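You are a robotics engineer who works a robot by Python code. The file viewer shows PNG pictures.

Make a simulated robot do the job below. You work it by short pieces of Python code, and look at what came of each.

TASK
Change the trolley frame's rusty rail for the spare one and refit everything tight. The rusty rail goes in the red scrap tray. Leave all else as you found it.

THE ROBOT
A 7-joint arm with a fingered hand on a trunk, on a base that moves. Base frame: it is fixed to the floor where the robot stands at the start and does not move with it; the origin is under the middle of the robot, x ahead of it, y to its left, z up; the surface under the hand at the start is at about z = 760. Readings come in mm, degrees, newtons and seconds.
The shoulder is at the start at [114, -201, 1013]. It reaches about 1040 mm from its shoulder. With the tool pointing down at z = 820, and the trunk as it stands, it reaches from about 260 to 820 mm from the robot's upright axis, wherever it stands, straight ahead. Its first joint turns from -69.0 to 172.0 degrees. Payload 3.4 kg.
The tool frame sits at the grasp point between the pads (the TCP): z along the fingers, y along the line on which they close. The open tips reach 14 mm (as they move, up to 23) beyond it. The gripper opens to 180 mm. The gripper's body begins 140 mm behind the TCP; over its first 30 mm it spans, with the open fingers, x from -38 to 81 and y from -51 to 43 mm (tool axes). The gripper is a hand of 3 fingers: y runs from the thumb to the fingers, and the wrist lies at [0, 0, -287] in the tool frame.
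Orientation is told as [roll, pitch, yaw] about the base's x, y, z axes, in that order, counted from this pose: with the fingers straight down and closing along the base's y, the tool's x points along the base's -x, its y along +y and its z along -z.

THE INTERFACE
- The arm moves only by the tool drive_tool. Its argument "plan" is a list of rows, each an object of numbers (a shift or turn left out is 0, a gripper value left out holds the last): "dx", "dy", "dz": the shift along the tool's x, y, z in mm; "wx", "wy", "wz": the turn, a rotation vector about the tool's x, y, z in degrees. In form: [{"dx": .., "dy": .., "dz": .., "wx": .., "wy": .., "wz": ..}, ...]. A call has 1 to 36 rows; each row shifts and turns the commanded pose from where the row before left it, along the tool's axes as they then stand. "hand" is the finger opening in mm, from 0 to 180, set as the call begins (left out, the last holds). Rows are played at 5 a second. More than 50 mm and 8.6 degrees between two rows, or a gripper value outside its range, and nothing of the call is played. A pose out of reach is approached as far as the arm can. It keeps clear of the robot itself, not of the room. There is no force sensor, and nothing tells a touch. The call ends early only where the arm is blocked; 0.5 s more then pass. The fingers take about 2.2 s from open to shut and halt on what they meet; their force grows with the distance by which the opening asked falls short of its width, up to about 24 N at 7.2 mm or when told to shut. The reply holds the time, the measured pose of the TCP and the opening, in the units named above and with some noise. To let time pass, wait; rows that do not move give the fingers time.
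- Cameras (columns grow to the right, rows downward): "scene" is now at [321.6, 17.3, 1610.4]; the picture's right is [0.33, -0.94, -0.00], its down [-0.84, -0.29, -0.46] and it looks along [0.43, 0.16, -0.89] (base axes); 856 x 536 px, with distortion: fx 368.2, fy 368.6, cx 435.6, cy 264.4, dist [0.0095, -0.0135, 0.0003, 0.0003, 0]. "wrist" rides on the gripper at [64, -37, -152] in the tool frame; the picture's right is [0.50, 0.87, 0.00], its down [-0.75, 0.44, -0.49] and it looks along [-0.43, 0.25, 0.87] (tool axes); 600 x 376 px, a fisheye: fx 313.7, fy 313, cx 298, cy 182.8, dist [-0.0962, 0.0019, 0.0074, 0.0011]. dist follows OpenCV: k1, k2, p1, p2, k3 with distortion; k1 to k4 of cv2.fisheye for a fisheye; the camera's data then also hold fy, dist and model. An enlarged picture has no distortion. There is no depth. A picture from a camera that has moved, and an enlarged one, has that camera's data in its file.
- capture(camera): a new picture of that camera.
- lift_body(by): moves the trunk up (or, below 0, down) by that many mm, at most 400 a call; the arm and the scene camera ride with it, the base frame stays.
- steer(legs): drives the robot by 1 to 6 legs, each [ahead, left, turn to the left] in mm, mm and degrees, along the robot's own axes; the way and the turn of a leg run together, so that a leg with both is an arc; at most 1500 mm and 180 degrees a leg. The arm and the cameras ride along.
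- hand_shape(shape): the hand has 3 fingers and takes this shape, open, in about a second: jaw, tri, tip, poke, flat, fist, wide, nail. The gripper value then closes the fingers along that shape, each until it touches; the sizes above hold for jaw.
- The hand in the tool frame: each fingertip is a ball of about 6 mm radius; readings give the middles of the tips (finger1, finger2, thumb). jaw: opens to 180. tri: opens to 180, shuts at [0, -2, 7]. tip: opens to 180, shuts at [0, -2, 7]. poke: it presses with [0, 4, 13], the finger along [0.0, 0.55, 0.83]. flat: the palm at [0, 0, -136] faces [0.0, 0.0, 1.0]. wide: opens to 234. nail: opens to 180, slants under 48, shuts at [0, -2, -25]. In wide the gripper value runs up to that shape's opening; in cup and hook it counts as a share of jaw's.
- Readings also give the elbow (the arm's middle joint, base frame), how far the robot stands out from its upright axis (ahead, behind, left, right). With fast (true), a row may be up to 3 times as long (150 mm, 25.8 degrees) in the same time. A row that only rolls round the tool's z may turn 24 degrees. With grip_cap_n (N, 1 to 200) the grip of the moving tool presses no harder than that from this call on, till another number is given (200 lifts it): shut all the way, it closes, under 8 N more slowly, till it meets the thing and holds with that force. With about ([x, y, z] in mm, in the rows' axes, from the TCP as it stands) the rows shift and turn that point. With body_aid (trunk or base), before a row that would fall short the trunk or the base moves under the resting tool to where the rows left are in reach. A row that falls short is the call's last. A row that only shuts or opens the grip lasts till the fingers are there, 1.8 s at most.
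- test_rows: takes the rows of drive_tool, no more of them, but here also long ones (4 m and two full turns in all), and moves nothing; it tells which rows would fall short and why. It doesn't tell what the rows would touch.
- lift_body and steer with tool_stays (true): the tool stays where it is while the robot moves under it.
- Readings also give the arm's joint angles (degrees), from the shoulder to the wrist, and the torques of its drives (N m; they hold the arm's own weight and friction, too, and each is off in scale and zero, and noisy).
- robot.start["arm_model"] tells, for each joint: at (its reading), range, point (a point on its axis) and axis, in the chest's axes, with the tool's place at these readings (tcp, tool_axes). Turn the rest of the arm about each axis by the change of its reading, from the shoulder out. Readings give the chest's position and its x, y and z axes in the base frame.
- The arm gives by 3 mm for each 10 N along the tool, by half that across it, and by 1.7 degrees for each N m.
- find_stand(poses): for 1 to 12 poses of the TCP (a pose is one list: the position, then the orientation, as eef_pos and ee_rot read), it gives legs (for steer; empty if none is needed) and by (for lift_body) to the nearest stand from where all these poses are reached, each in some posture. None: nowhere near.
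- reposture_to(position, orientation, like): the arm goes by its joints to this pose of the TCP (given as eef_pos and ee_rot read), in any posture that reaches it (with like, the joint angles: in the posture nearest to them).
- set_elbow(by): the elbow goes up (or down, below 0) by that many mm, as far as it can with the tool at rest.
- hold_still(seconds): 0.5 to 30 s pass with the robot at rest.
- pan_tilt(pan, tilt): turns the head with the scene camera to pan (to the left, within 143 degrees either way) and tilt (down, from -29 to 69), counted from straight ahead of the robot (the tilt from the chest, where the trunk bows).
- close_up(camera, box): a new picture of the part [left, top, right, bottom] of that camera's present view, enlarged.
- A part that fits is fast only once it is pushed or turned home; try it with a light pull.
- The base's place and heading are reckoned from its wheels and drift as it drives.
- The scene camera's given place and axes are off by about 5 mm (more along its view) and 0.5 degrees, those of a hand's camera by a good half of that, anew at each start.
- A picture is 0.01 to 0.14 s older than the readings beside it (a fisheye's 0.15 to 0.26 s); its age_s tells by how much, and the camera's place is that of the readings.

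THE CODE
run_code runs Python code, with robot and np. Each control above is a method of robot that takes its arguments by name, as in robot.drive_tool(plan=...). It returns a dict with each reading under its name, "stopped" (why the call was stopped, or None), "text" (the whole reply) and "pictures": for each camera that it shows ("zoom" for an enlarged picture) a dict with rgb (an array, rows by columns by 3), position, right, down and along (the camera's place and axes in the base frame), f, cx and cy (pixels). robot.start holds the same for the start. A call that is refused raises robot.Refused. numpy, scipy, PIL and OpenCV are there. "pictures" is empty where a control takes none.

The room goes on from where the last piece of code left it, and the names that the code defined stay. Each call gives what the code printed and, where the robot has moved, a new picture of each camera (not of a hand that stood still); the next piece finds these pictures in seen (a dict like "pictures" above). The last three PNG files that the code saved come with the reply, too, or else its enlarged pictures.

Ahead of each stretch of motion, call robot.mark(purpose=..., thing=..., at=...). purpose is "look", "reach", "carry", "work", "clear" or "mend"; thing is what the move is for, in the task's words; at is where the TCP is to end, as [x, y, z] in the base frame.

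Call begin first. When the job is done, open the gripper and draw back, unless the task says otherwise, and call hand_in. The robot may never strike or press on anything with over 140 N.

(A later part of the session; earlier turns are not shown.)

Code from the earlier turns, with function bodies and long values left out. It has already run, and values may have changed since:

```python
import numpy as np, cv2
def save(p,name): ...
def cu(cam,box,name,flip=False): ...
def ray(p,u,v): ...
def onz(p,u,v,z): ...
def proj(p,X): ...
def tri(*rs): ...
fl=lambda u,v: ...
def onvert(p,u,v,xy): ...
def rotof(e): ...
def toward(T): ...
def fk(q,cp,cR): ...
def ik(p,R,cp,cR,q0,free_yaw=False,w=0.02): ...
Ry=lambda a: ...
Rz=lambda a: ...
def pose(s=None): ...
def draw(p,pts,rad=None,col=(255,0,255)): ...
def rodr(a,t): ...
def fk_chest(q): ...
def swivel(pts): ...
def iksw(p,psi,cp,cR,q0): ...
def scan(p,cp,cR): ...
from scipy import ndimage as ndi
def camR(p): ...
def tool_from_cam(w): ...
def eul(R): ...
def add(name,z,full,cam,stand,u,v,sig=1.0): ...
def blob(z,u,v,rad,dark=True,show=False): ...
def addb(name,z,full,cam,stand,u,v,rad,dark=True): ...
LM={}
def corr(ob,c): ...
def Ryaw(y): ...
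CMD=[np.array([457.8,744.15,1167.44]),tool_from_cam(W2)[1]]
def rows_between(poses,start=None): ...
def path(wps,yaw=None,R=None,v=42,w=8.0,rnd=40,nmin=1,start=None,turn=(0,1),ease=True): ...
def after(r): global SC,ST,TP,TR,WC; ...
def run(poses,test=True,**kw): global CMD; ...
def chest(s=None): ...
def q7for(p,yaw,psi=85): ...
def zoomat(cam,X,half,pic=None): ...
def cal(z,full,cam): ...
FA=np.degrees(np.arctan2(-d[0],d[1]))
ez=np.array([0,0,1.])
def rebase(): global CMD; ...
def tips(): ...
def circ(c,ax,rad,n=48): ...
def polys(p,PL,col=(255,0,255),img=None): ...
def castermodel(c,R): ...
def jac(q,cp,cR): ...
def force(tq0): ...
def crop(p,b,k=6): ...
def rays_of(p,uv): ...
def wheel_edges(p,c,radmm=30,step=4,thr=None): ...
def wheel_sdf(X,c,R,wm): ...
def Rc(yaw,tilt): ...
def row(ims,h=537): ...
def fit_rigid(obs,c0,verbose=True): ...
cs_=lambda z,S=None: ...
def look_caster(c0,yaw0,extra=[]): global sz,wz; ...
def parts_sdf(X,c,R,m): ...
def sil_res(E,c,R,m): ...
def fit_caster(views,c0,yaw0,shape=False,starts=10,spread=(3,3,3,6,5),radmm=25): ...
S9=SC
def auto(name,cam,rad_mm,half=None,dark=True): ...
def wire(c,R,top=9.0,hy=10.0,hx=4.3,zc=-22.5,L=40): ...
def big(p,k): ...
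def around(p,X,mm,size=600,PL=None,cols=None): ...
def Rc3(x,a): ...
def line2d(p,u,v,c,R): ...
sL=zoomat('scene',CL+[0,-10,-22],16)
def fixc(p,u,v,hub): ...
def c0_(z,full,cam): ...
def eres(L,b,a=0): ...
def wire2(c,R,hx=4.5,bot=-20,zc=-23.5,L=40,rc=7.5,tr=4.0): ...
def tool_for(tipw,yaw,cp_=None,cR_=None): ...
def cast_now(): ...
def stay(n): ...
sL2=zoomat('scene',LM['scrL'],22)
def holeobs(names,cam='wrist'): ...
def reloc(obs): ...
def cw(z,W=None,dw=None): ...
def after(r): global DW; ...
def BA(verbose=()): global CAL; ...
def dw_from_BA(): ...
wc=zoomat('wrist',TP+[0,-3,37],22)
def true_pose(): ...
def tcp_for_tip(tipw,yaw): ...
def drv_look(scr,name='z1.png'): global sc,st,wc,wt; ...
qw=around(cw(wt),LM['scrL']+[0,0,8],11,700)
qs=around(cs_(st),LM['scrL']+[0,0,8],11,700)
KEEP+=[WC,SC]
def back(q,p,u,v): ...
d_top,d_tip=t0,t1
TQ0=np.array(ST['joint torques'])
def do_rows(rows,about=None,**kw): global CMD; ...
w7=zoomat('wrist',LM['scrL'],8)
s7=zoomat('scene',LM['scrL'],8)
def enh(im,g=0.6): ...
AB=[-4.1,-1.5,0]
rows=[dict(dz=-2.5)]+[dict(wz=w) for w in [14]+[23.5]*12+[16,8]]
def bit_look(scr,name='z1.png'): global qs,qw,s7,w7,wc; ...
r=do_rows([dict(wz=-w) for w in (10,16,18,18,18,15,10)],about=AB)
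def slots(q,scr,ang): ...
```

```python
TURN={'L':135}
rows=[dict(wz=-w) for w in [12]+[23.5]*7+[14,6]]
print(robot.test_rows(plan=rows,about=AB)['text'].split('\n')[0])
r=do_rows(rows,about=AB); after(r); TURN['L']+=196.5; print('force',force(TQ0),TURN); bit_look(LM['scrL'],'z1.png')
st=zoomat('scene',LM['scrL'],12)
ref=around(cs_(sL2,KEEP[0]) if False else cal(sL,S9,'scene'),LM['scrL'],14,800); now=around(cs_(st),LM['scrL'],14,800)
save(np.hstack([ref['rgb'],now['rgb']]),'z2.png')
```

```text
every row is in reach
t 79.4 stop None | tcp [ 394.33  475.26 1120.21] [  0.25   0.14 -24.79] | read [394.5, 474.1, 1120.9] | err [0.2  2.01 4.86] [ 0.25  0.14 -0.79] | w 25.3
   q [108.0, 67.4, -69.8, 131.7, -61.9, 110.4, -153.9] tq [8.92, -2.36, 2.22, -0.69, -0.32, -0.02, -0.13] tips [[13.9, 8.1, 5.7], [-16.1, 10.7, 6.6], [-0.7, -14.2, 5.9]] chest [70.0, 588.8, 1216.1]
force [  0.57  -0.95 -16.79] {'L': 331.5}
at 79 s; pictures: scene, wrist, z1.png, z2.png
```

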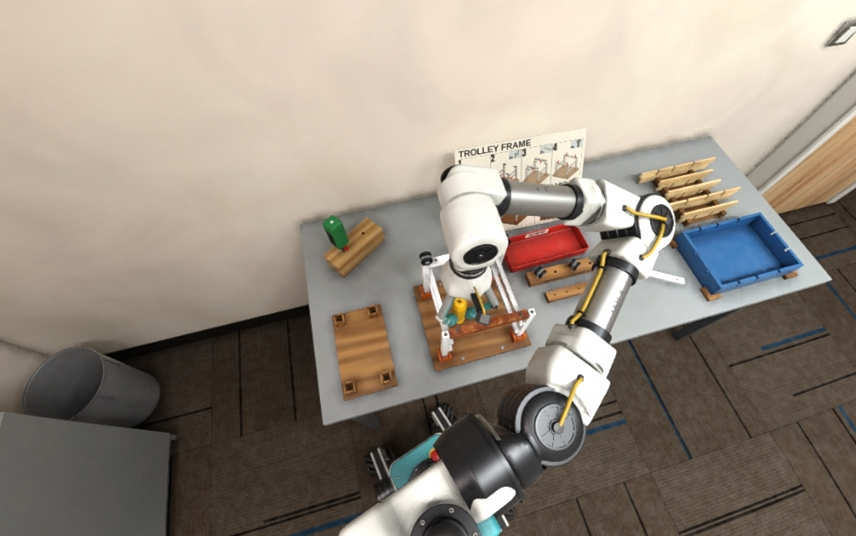

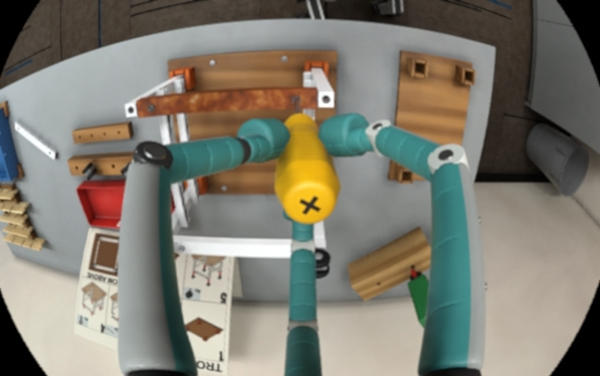

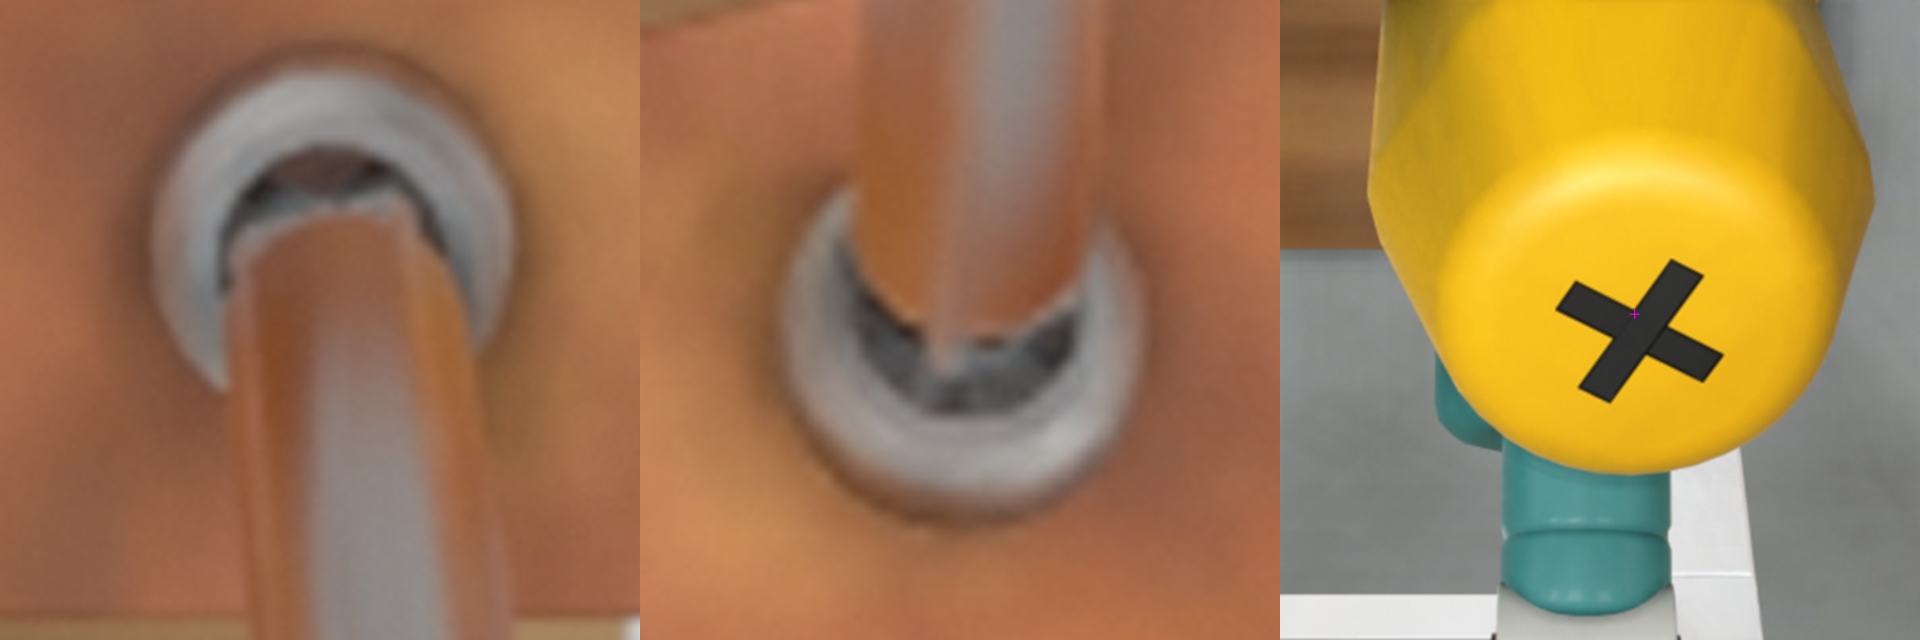

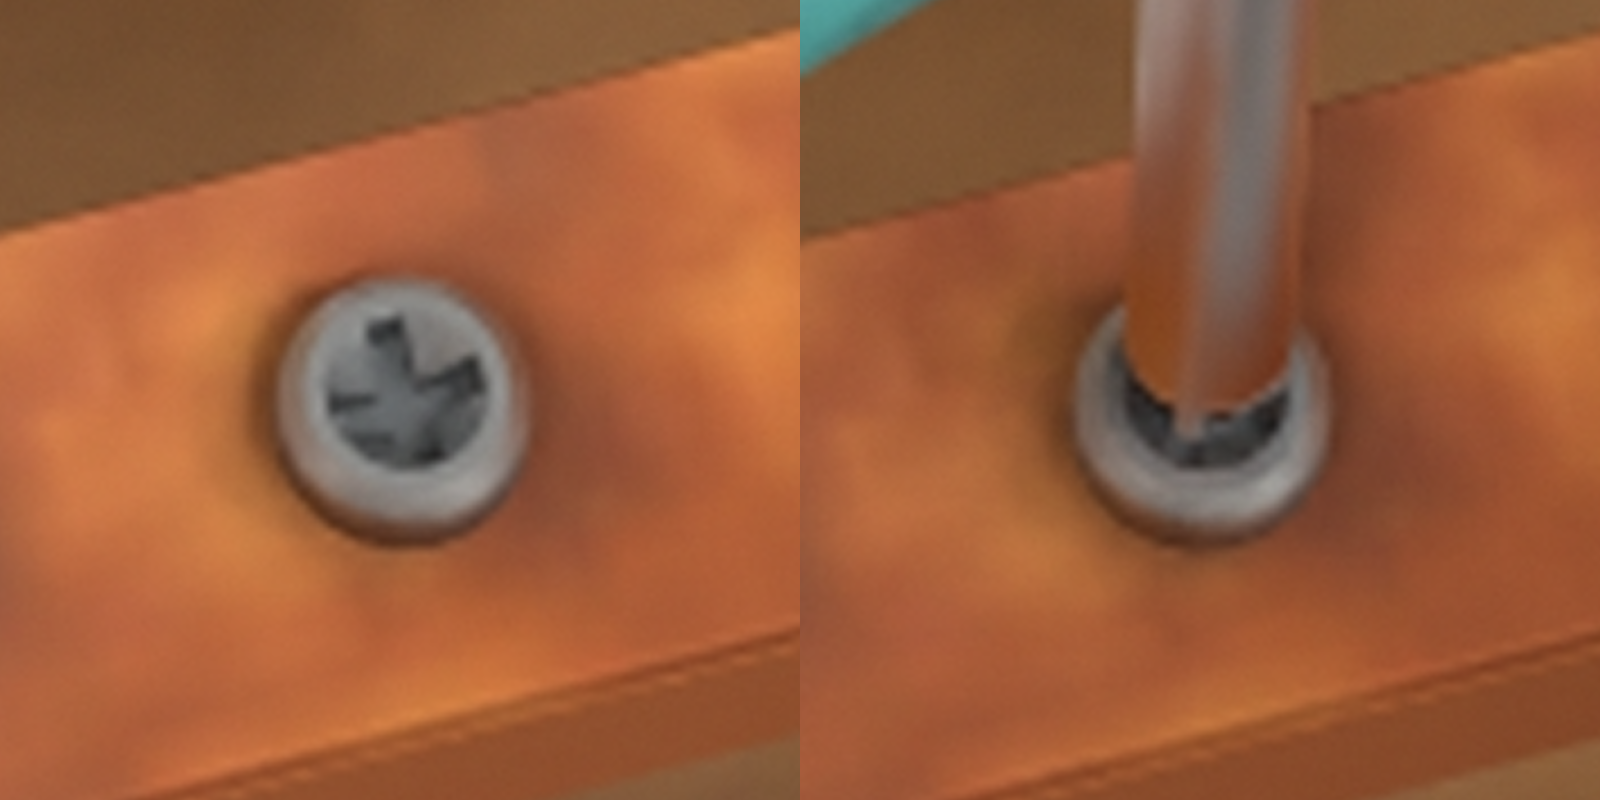

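```python
def cross_meas():
    z=zoomat('wrist',TP+TR@d_top,26); im=z['rgb'].astype(float); c=cal(z,WC,'wrist')
    yel=(im[...,0]-im[...,2]>60); m=ndi.binary_fill_holes(yel)&(im[...,0]<0.5*(np.median(im[...,0][yel])+60))
    lab,n=ndi.label(m); k=np.argmax(np.bincount(lab.ravel())[1:])+1; ys,xs=np.nonzero(lab==k)
    o,d=rays_of(c,np.c_[xs,ys]); o_=TR.T@(o-TP); d_=d@TR; Pp=d_[:,:2]/d_[:,2:3]; cen=Pp.mean(0); Q=Pp-cen
    rms=np.sqrt((Q**2).sum(1).mean()); ang=np.degrees(np.angle(((Q[:,0]+1j*Q[:,1])**4).sum()))/4
    return o_,cen,rms,ang
o_,cen,rms,ang=cross_meas(); sc=zoomat('scene',TP+TR@d_top,12)
g=sc['rgb'].astype(float); yel=g[...,0]-g[...,2]>70; m=ndi.binary_fill_holes(yel)&(g[...,0]<130); lab,n=ndi.label(m); k=np.argmax(np.bincount(lab.ravel())[1:])+1; ys,xs=np.nonzero(lab==k)
ob=holeobs([('s1',6),('s2',6),('r1',5.5)]); DW=reloc(ob+[('scrL',w7,*back(qw,w7,331,258))]); Pt,Rt=true_pose()
top,e=tri((Pt+Rt@o_,Rt@np.r_[cen,1]/np.linalg.norm(np.r_[cen,1])),ray(cs_(sc),xs.mean(),ys.mean())); th_=Rt.T@(top-Pt)
print('top in hand',th_,e,'top-screw',top-LM['scrL'],'screw in hand',Rt.T@(LM['scrL']-Pt)); KX=rms*(th_[2]-o_[2]); print(KX,ang)
def top_in_hand():
    o_,cen,rms,ang=cross_meas(); h=KX/rms; return o_+np.r_[cen,1]*h,ang
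robot.mark(purpose='work',thing='left screw',at=list(CMD[0]+[0,0,2]))
rows=[dict(dz=-4),dict(dz=-3.5)]+[dict(wz=w) for w in [12]+[23.5]*12+[18,10]]+[dict(dz=3),dict(dz=2.7)]+[dict(wz=-w) for w in (6,12,12)]
r=do_rows(rows,about=AB); after(r); print('force',force(TQ0),top_in_hand()); bit_look(LM['scrL'],'z1.png')
```

```text
s1 off [ 0.06 -4.39] dia 6.6
s2 off [-0.87  0.39] dia 0.3
r1 off [1.5  0.16] dia 2.2
reloc [ 0.31 -0.21 -0.7   0.11 -0.7  -0.42] res [2.52 2.09 0.47 0.35]
top in hand [-28.35   4.89  60.44] [13.94, 13.94] top-screw [25.07 -3.96 86.09] screw in hand [ -3.32  -3.18 146.26]
5.220775267677975 29.283070226468126
t 84.5 stop None | tcp [ 394.29  470.44 1121.25] [ 0.17  0.06 43.64] | read [392.1, 469.2, 1121.6] | err [1.01 1.99 4.1 ] [ 0.17  0.06 -0.36] | w 25.0
   q [137.2, 69.9, -101.5, 131.9, -58.6, 102.3, 131.0] tq [8.29, -8.32, 2.68, -1.59, 0.04, -0.12, -0.14] tips [[13.9, 8.1, 5.7], [-15.9, 8.5, 6.1], [0.4, -15.2, 6.5]] chest [72.3, 589.2, 1212.4]
force [ -0.31  -0.27 -13.53] (array([-42.39,  31.46,  37.47]), np.float64(0.3793425971822106))
at 85 s; pictures: scene, wrist, z1.png
```

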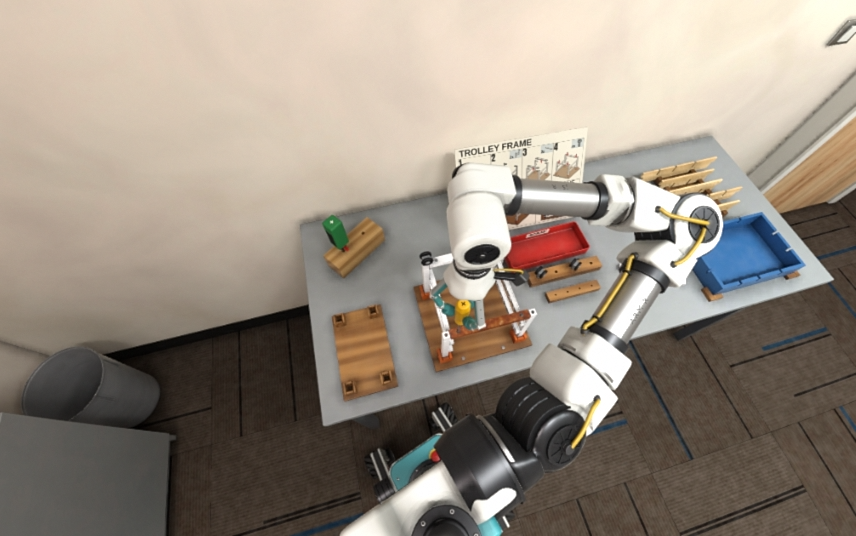

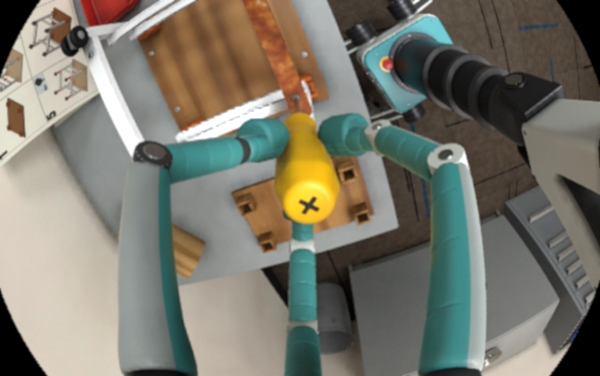

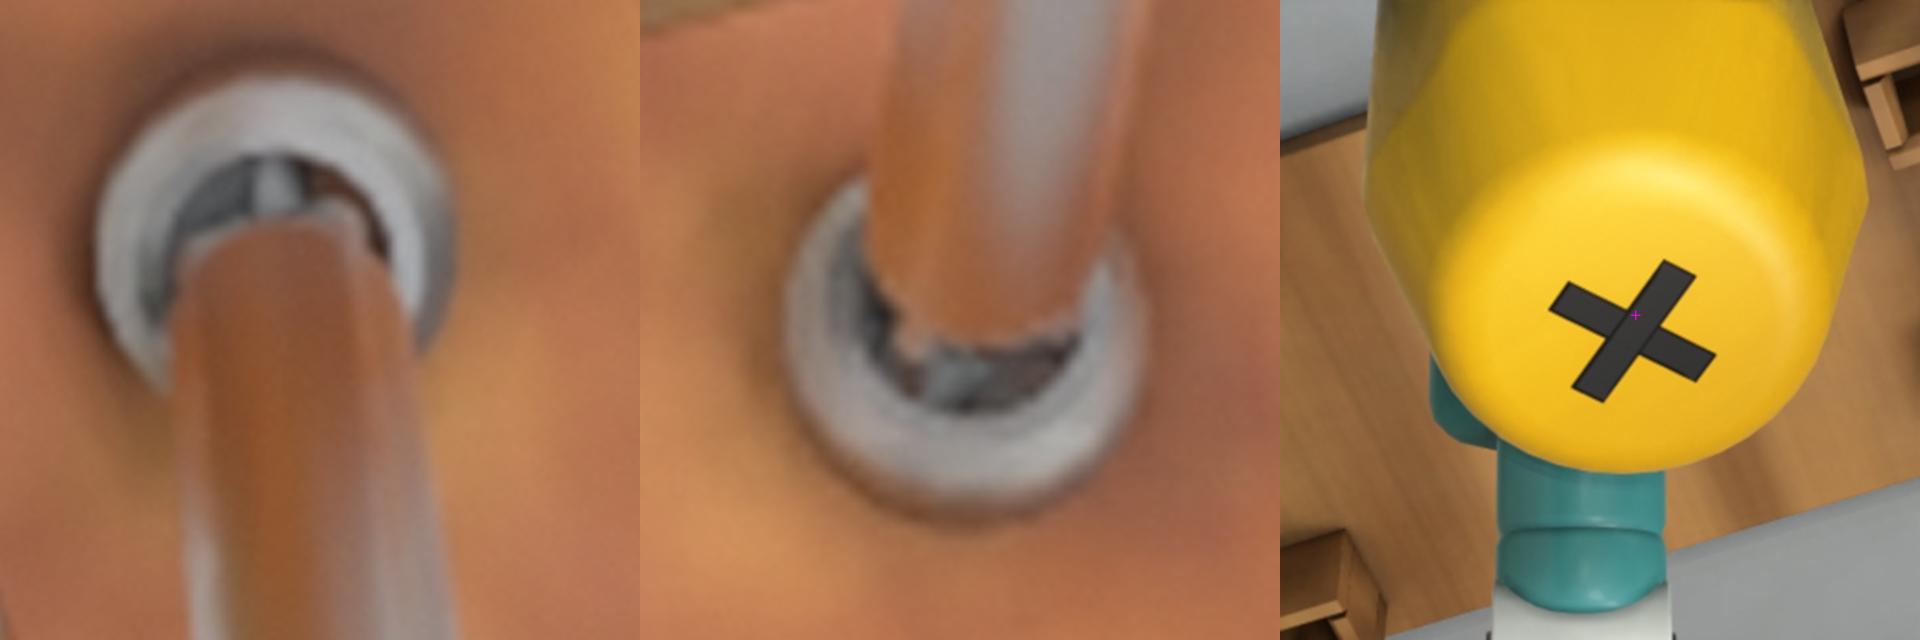

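```python
rows=[dict(wz=-w) for w in [14]+[23.5]*11+[16,6]]
r=do_rows(rows,about=AB); after(r); TURN['L']+=324; print('force',force(TQ0),TURN); bit_look(LM['scrL'],'z1.png')
st=zoomat('scene',LM['scrL'],12); now=around(cs_(st),LM['scrL'],14,800)
save(np.hstack([ref['rgb'],now['rgb']]),'z2.png')
```

```text
t 87.8 stop None | tcp [ 394.59  474.24 1122.1 ] [ -0.04   0.15 -22.14] | read [393.7, 475.2, 1122.8] | err [0.59 1.13 4.95] [-0.04  0.15 -0.64] | w 25.0
   q [110.4, 67.4, -71.7, 131.3, -61.1, 110.3, -156.7] tq [9.61, -2.77, 2.64, -0.71, -0.22, -0.19, -0.13] tips [[13.9, 8.1, 5.7], [-15.9, 8.5, 6.1], [0.4, -15.2, 6.5]] chest [72.3, 589.5, 1212.6]
force [  0.34  -0.4  -15.48] {'L': 655.5}
at 88 s; pictures: scene, wrist, z1.png, z2.png
```

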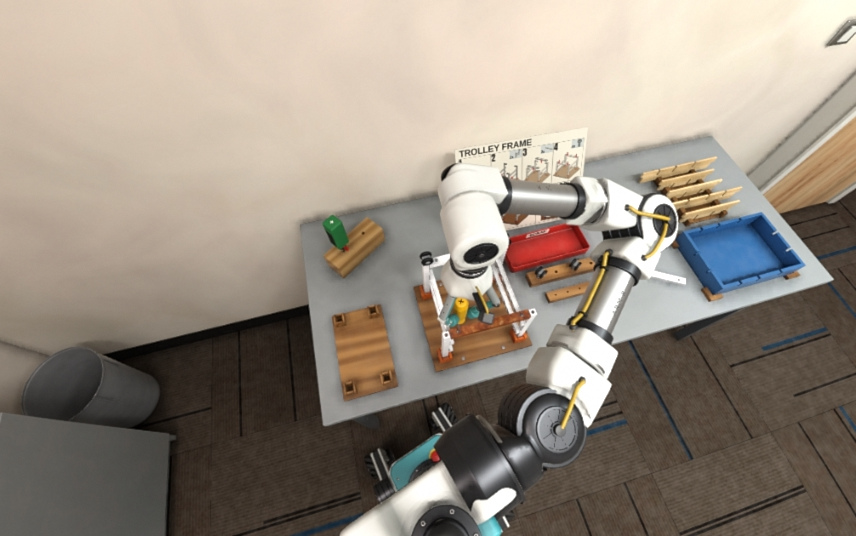

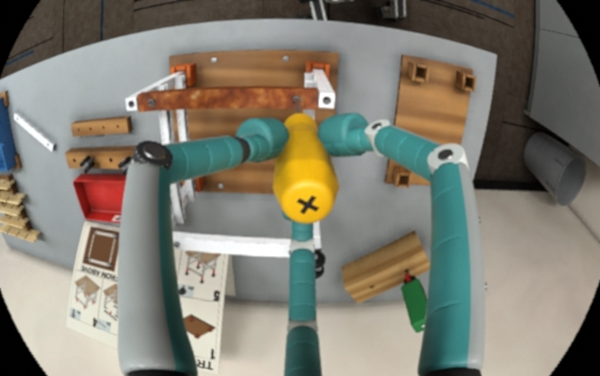

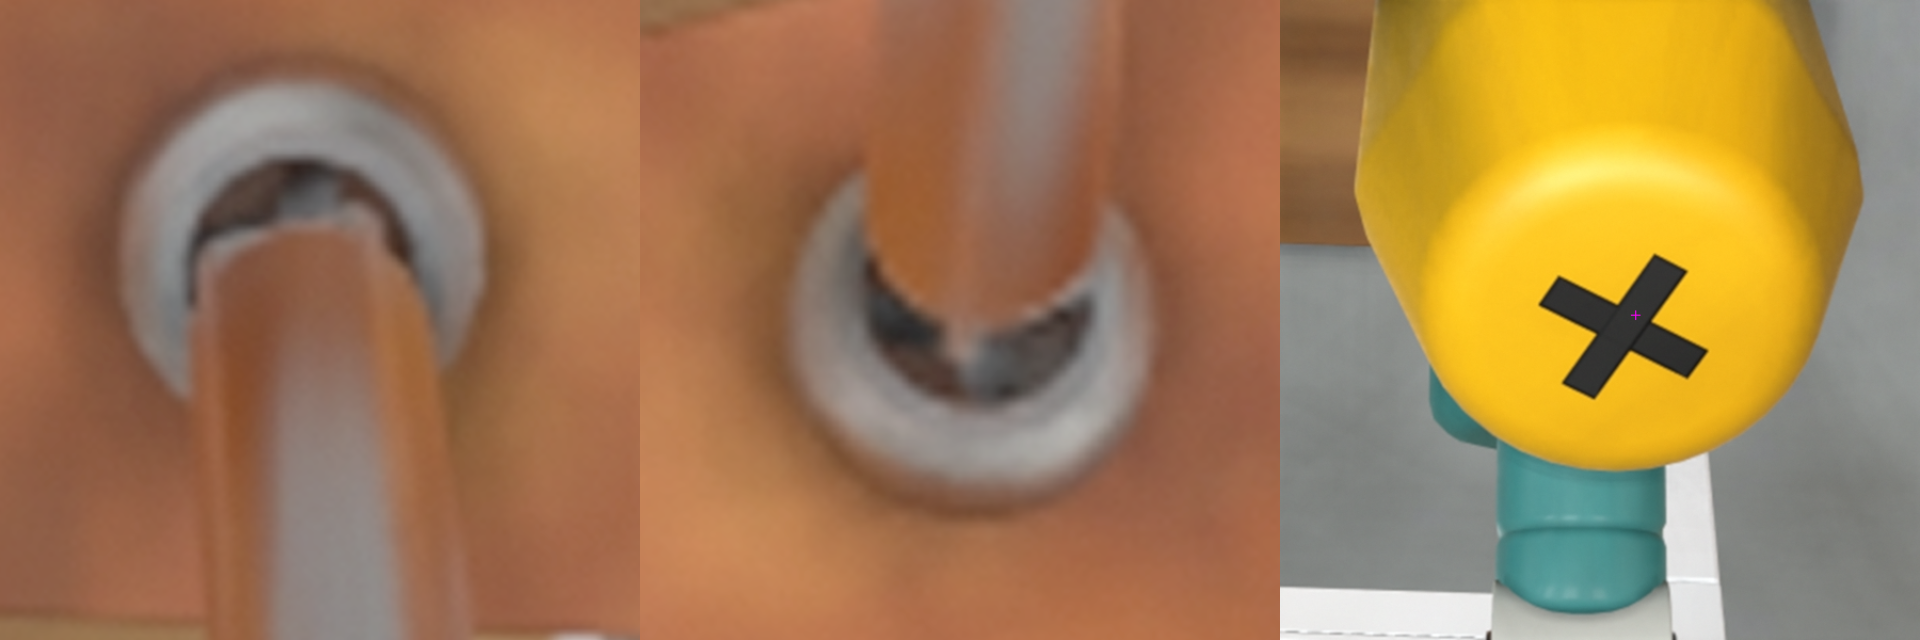

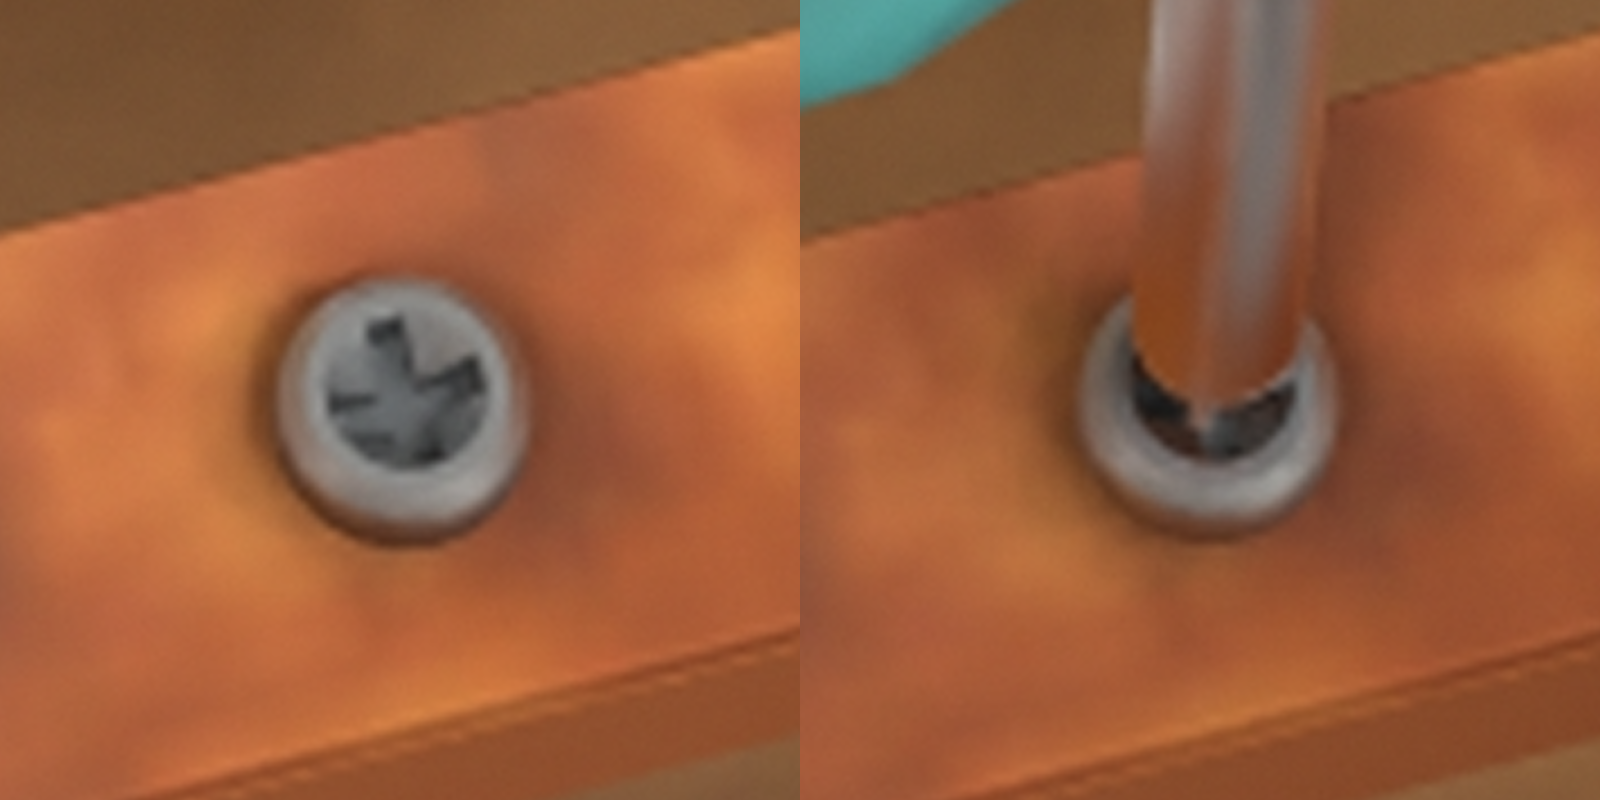

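```python
def ncc(a,b,box,rng_=90):
    x0,y0,x1,y1=box; T=cv2.cvtColor(a,cv2.COLOR_RGB2LAB)[y0:y1,x0:x1]; X0,Y0=max(0,x0-rng_),max(0,y0-rng_)
    I=cv2.cvtColor(b,cv2.COLOR_RGB2LAB)[Y0:y1+rng_,X0:x1+rng_]; m=cv2.matchTemplate(I,T,cv2.TM_CCOEFF_NORMED); j,i=np.unravel_index(m.argmax(),m.shape)
    return np.array([i+X0-x0,j+Y0-y0]),m.max()
def rise(refq,nowq,scr):
    h,s1=ncc(refq['rgb'],nowq['rgb'],(275,440,530,545)); a,s2=ncc(refq['rgb'],nowq['rgb'],(560,560,760,730),35)
    up=proj(nowq,scr+ez)-proj(nowq,scr); n=np.array([.27,.96]); return round(float((h-a)@n/(up@n)),2),h,a,round(s1,2),round(s2,2)
print(rise(ref,now,LM['scrL']))
def stroke(sign,lift,press,ang=324.5,key=None):
    """lift the bit, wind back, press, turn; sign +1 = anticlockwise from above"""
    seq=[12]+[(ang-30)/13]*13+[12,6] if ang>312 else [12]+[(ang-30)/int(np.ceil((ang-30)/23.5))]*int(np.ceil((ang-30)/23.5))+[12,6]
    rows=[dict(dz=-lift*.6),dict(dz=-lift*.4)]+[dict(wz=sign*w) for w in seq]+[dict(dz=press*.6),dict(dz=press*.4)]+[dict(wz=-sign*w) for w in seq[::-1]]
    r=do_rows(rows,about=AB); after(r)
    if key: TURN[key]+=sign*ang
    print('force',force(TQ0),TURN); return r
ims=[]
for k in range(2):
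    robot.mark(purpose='work',thing='left screw',at=list(CMD[0]+[0,0,1]))
    stroke(+1,7.0,5.4 if k==0 else 6.1,key='L')
    st=zoomat('scene',LM['scrL'],12); now=around(cs_(st),LM['scrL'],14,800); print('rise',rise(ref,now,LM['scrL'])); ims.append(now['rgb'])
bit_look(LM['scrL']); save(np.hstack(ims),'z2.png')
```

```text
(0.79, array([ 4, -2]), array([3, 5]), np.float32(0.95), np.float32(0.96))
t 95.6 stop None | tcp [ 394.06  474.68 1123.07] [  0.18   0.22 -22.21] | read [392.8, 475.3, 1122.6] | err [0.05 1.57 4.32] [ 0.18  0.22 -0.71] | w 24.9
   q [110.4, 67.5, -72.1, 131.6, -61.2, 109.8, -156.6] tq [10.17, -3.56, 3.38, -1.39, -0.05, -0.27, -0.12] tips [[14.4, 7.4, 5.7], [-16.2, 9.2, 4.7], [0.4, -15.2, 6.5]] chest [71.0, 590.4, 1216.1]
force [  0.41  -0.04 -12.2 ] {'L': 980.0}
rise (1.19, array([-2, -5]), array([2, 4]), np.float32(0.91), np.float32(0.95))
t 103.3 stop None | tcp [ 396.16  475.17 1119.24] [  0.03   0.16 -21.72] | read [394.8, 473.7, 1121.2] | err [ 2.16  2.06 -0.41] [ 0.03  0.16 -0.22] | w 24.4
   q [113.4, 67.8, -75.3, 131.6, -60.9, 108.9, -157.6] tq [12.74, -3.46, 5.38, -3.56, 0.79, -0.05, -0.14] tips [[14.4, 7.4, 5.7], [-15.9, 7.6, 5.1], [0.1, -16.1, 6.5]] chest [73.2, 590.2, 1213.5]
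force [ 0.04 -0.83 -0.82] {'L': 1304.5}
rise (1.94, array([ -2, -12]), array([-1,  4]), np.float32(0.89), np.float32(0.96))
at 103 s; pictures: scene, wrist, z1.png, z2.png
```

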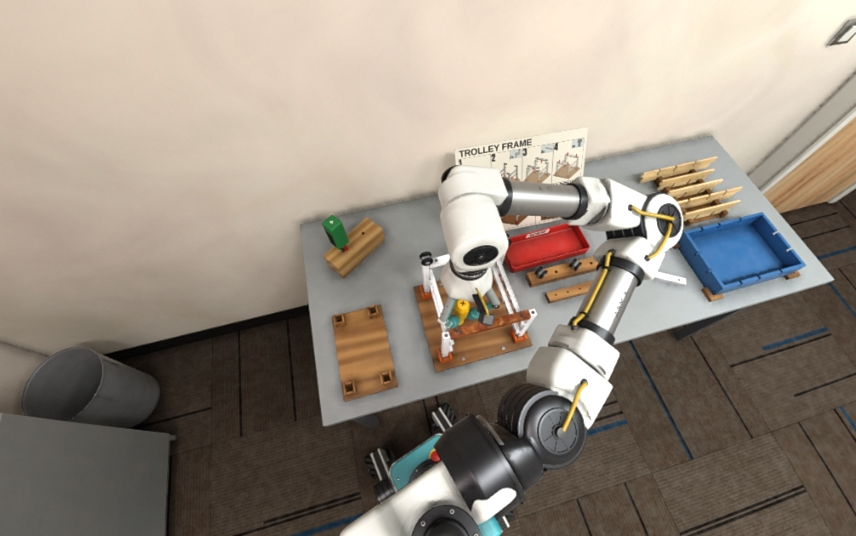

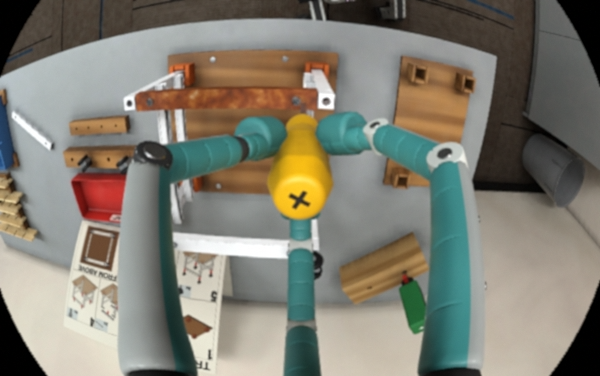

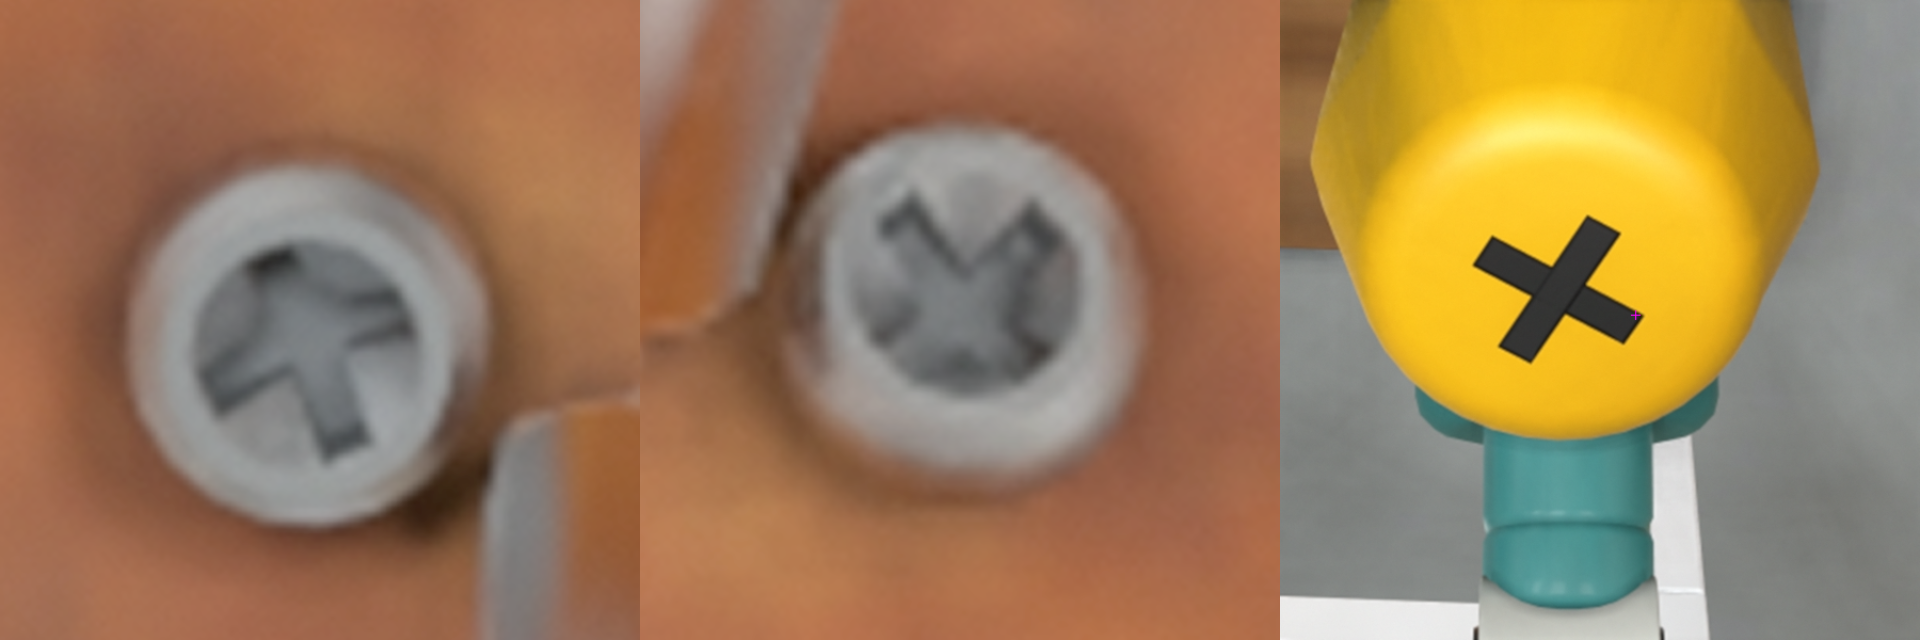

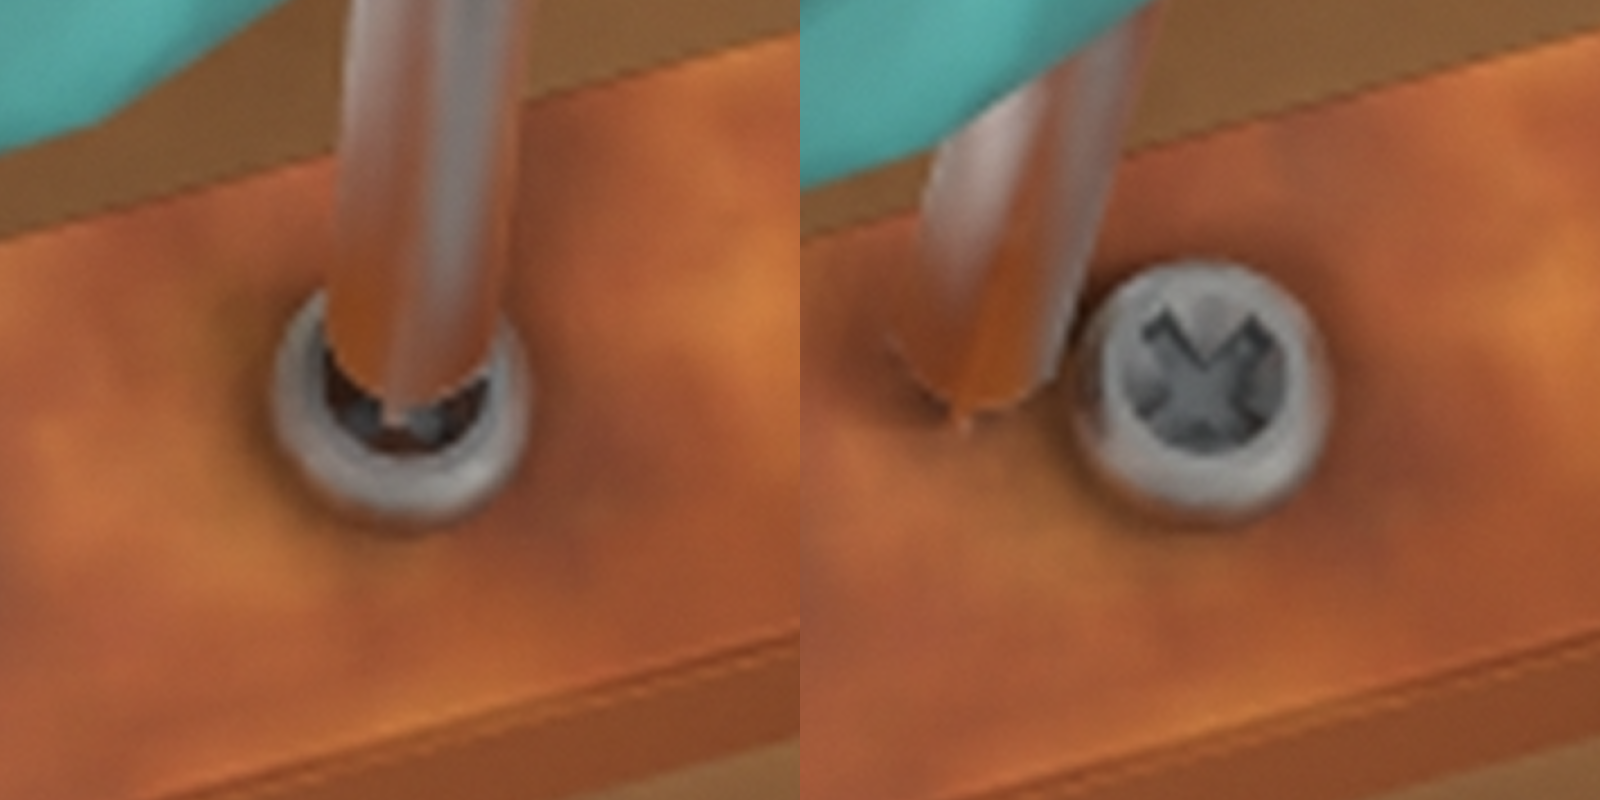

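```python
def blob2(z,u,v,k,dia,search=6):
    """dark round hole of known size near (u,v): matched filter, then centroid"""
    g=z['rgb'].astype(np.float32).mean(2); s=dia*k/2.8
    D=cv2.GaussianBlur(g,(0,0),s)-cv2.GaussianBlur(g,(0,0),s*1.8)
    yy,xx=np.mgrid[:g.shape[0],:g.shape[1]]; D[np.hypot(xx-u,yy-v)>search*k]=1e9
    j,i=np.unravel_index(D.argmin(),D.shape); return blob(z,i,j,dia*k*0.95)
def holeobs(names,cam='wrist'):
    out=[]
    for n,dia0 in names:
        full=WC if cam=='wrist' else SC
        z=zoomat(cam,LM[n],24 if cam=='wrist' else 22); zc=cal(z,full,cam); u,v=proj(zc,LM[n]); k=z['f']/((LM[n]-zc['position'])@zc['along'])
        try: a,b,dia=blob2(z,u,v,k,dia0)
        except Exception as e: print(n,'failed'); continue
        ok=abs(dia/k-dia0)<0.22*dia0; print(n,'off',np.array([a-u,b-v])/k,'dia',round(dia/k,1),ok)
        if ok: out.append((n,z,a,b))
    return out
def cross_px(z):
    g=z['rgb'].astype(float); yel=ndi.binary_opening((g[...,0]-g[...,2]>70)&(g[...,1]>0.6*g[...,0]),iterations=2)
    holes=ndi.binary_fill_holes(yel)&~yel; lab,n=ndi.label(holes); cnt=np.bincount(lab.ravel())[1:]
    best=max(range(n),key=lambda i:cnt[i]*(np.median(g[lab==i+1].max(1))<110)); m=ndi.binary_dilation(lab==best+1,iterations=3)
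    lo=np.percentile(g[...,0][m],20); hi=np.median(g[...,0][ndi.binary_dilation(m,iterations=4)&~m]); return np.nonzero(m&(g[...,0]<(lo+hi)/2))
def cross_meas():
    z=zoomat('wrist',TP+TR@d_top,26); ys,xs=cross_px(z); c=cal(z,WC,'wrist')
    o,d=rays_of(c,np.c_[xs,ys]); o_=TR.T@(o-TP); d_=d@TR; Pp=d_[:,:2]/d_[:,2:3]; cen=Pp.mean(0); Q=Pp-cen
    return o_,cen,np.sqrt((Q**2).sum(1).mean()),np.degrees(np.angle(((Q[:,0]+1j*Q[:,1])**4).sum()))/4
o_,cen,rms,ang=cross_meas(); sc=zoomat('scene',TP+TR@d_top,12); ys,xs=cross_px(sc)
ob=holeobs([('s1',6),('s2',6),('s3',6),('r1',6)]); DW=reloc(ob+[(LM['scrL']+[0,0,2.6],w7,*back(qw,w7,307,350))]); Pt,Rt=true_pose()
top,e=tri((Pt+Rt@o_,Rt@np.r_[cen,1]/np.linalg.norm(np.r_[cen,1])),ray(cs_(sc),xs.mean(),ys.mean())); th_=Rt.T@(top-Pt)
print('top in hand',th_,e,'top-screw',top-LM['scrL'],'true-CMD',Pt-CMD[0]); KX=rms*(th_[2]-o_[2]); print(KX,ang)
wt=zoomat('wrist',LM['scrL'],13); qw2=around(cw(wt),LM['scrL'],14,800)
save(np.hstack([qw2['rgb'],now['rgb']]),'z1.png')
```

```text
s1 off [ 1.45 -7.68] dia 9.2 False
s2 off [ 0.4  -6.85] dia 9.3 False
s3 off [ 1.23 -5.71] dia 9.3 False
r1 off [ 2.94 -7.43] dia 9.0 False
reloc [-0.11  0.25 -0.02  0.02  0.01  0.  ] res [0.01]
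top in hand [  0.7   -2.14 -40.32] [0.27, 0.27] top-screw [ -3.31   1.84 186.28] true-CMD [ 2.04  2.31 -0.43]
3.144312917554172 0.7766143991376737
at 103 s; pictures: z1.png
```

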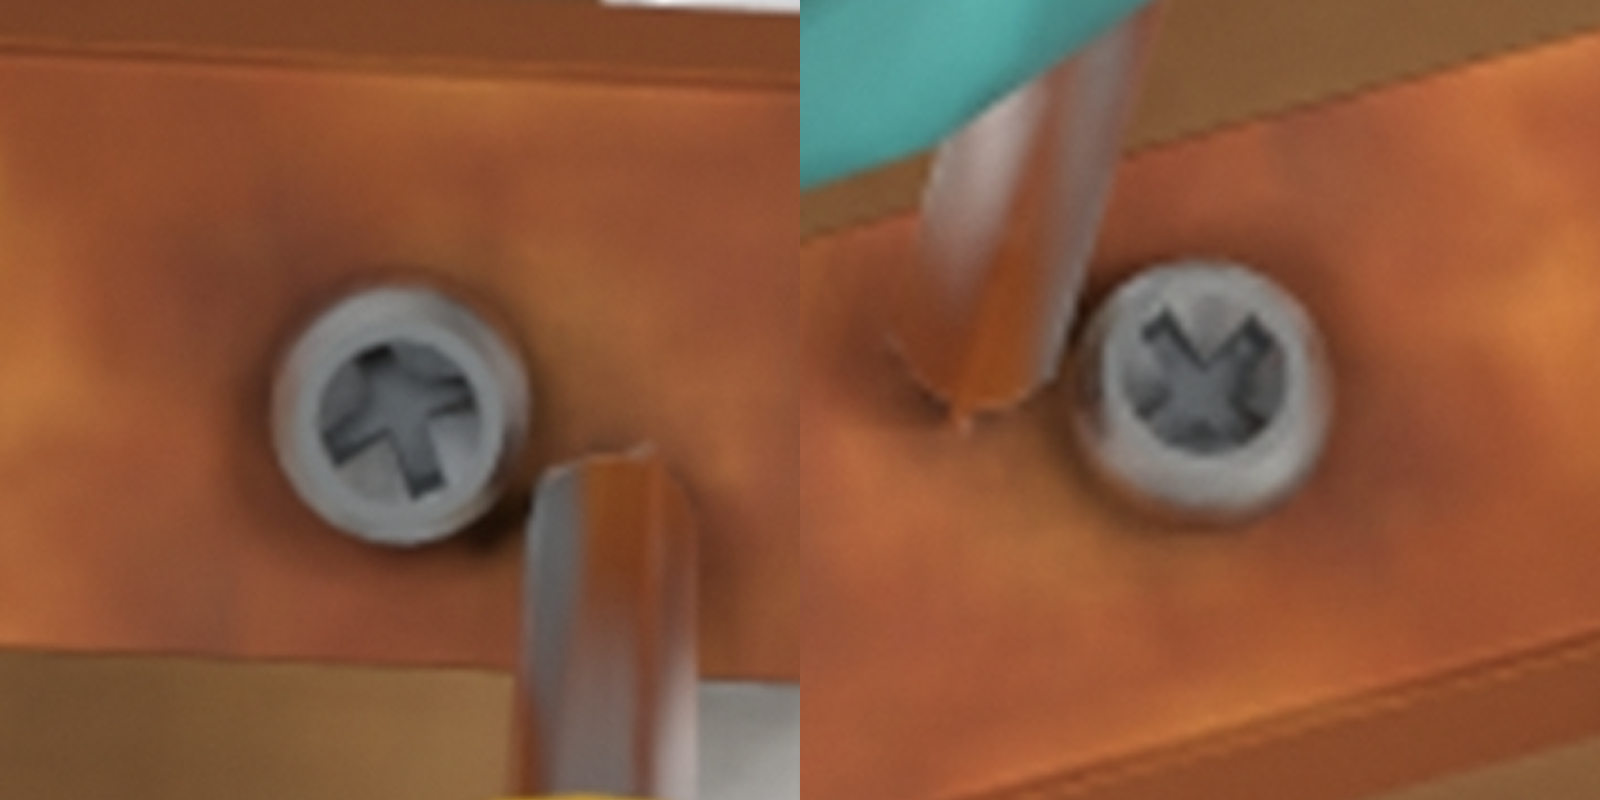

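```python
LDRV=191.0
def driver_in_hand(q,u,v):
    """(u,v): centre of the shaft's round end in a hand-camera crop q (made with DW as now)"""
    global d_top,d_tip
    Pt,Rt=true_pose(); t0,ang=top_in_hand(); o,d=ray(q,u,v); o_,d_=Rt.T@(o-Pt),Rt.T@d; e=o_+d_*(t0[2]+182.4-o_[2])/d_[2]
    d_top=t0; d_tip=t0+(e-t0)*LDRV/182.4; print('top',d_top,'tip',d_tip); return Pt+Rt@d_tip
tipw=driver_in_hand(qw2,607,540); SL=LM['scrL']+[0,0,2.6]; print('tip-screw',tipw-SL)
off=true_pose()[0]-CMD[0]; CMD[0]=CMD[0]+[1.0,1.9,0]   # steady offset seen at this place
AB=[d_tip[0],d_tip[1],0]
sh=CMD[1].T@np.r_[(SL-tipw)[:2],0]
robot.mark(purpose='mend',thing='left screw',at=list(CMD[0]+[0,0,11]))
seq=[12]+[23]*12+[12,6]
r=do_rows([dict(dz=-5),dict(dz=-5),dict(dx=float(sh[0]),dy=float(sh[1]),dz=-1.0)]+[dict(wz=w) for w in seq],about=AB); after(r)
wt=zoomat('wrist',SL,13); qw2=around(cw(wt),SL,14,800); st=zoomat('scene',SL,12); qs2=around(cs_(st),SL,14,800)
def shaftline():
    Pt,Rt=true_pose(); a,b=Pt+Rt@d_top,Pt+Rt@d_tip; return [circ(a+(b-a)*182.4/LDRV,b-a,3),[b,b+(a-b)*.2]]
save(np.hstack([polys(q,shaftline()+[circ(SL,ez,3)]) for q in (qw2,qs2)]),'z1.png')
```

```text
top [  0.93  -2.04 -40.21] tip [ -3.59   5.81 150.79]
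tip-screw [ 3.13  7.97 -7.43]
Traceback (most recent call last):
  File "code77", line 14, in <module>
    r=do_rows([dict(dz=-5),dict(dz=-5),dict(dx=float(sh[0]),dy=float(sh[1]),dz=-1.0)]+[dict(wz=w) for w in seq],about=AB); after(r)
  File "code65", line 6, in do_rows
    r=robot.drive_tool(plan=rows,**kw); ab=np.zeros(3) if about is None else np.array(about,float); p,R=CMD
Refused: row 5 steps farther than a row can; nothing moved
at 103 s; pictures: scene, wrist, 390_zoom.png
```

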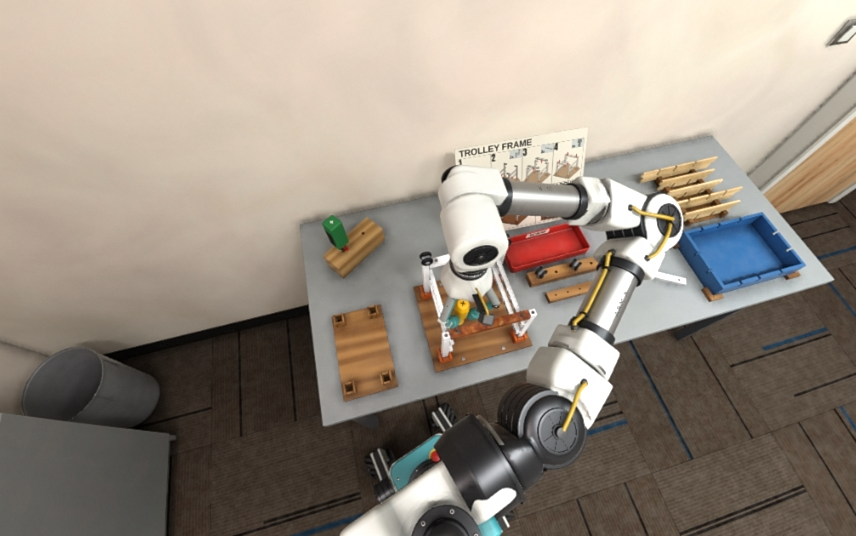

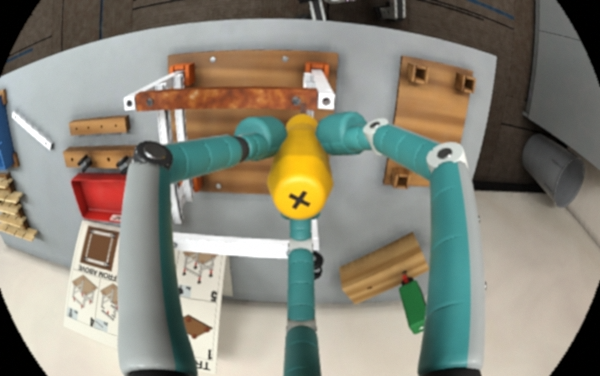

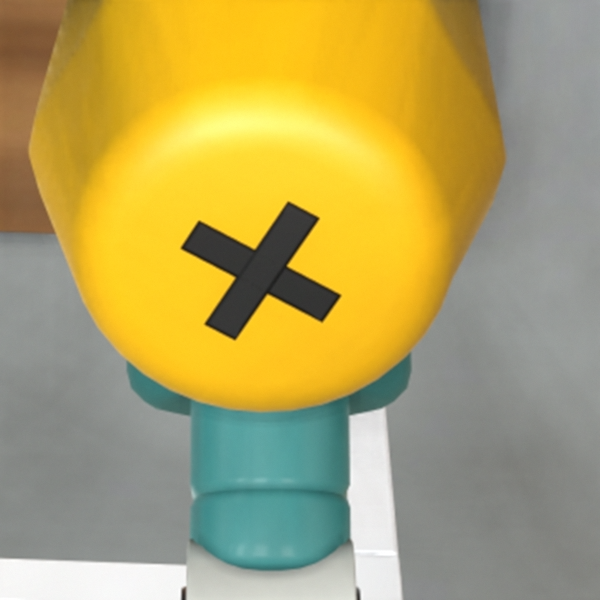

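```python
robot.mark(purpose='mend',thing='left screw',at=list(CMD[0]+[-3,-8,10]))
a=CMD[0].copy(); d=np.r_[(SL-tipw)[:2],0]
r=run([(a+[0,0,4.5],CMD[1]),(a+[0,0,9]+.1*d,CMD[1]),(a+[0,0,10]+.6*d,CMD[1]),(a+[0,0,10]+d,CMD[1])])
def shaftline():
    Pt,Rt=true_pose(); a,b=Pt+Rt@d_top,Pt+Rt@d_tip; return [circ(a+(b-a)*182.4/LDRV,b-a,3),[b,b+(a-b)*.2]]
def seat_look(S):
    global wt,st,qw2,qs2
    wt=zoomat('wrist',S,13); qw2=around(cw(wt),S,14,800); st=zoomat('scene',S,12); qs2=around(cs_(st),S,14,800)
    save(np.hstack([polys(q,shaftline()+[circ(S,ez,3)]) for q in (qw2,qs2)]),'z1.png')
seat_look(SL); print(top_in_hand())
```

```text
t 104.6 stop None | tcp [ 392.    466.03 1129.81] [  0.03   0.19 -21.77] | read [391.3, 465.0, 1129.3] | err [ 0.13 -1.01  0.16] [ 0.03  0.19 -0.27] | w 24.4
   q [114.1, 68.8, -74.0, 131.4, -59.5, 110.5, -158.0] tq [12.28, -3.58, 5.24, -3.42, 0.85, -0.08, -0.15] tips [[14.4, 7.4, 5.7], [-15.9, 7.6, 5.1], [0.1, -16.1, 6.5]] chest [73.2, 590.1, 1213.5]
(array([  0.96,  -2.08, -40.31]), np.float64(0.7693854270146803))
at 105 s; pictures: scene, wrist, z1.png
```

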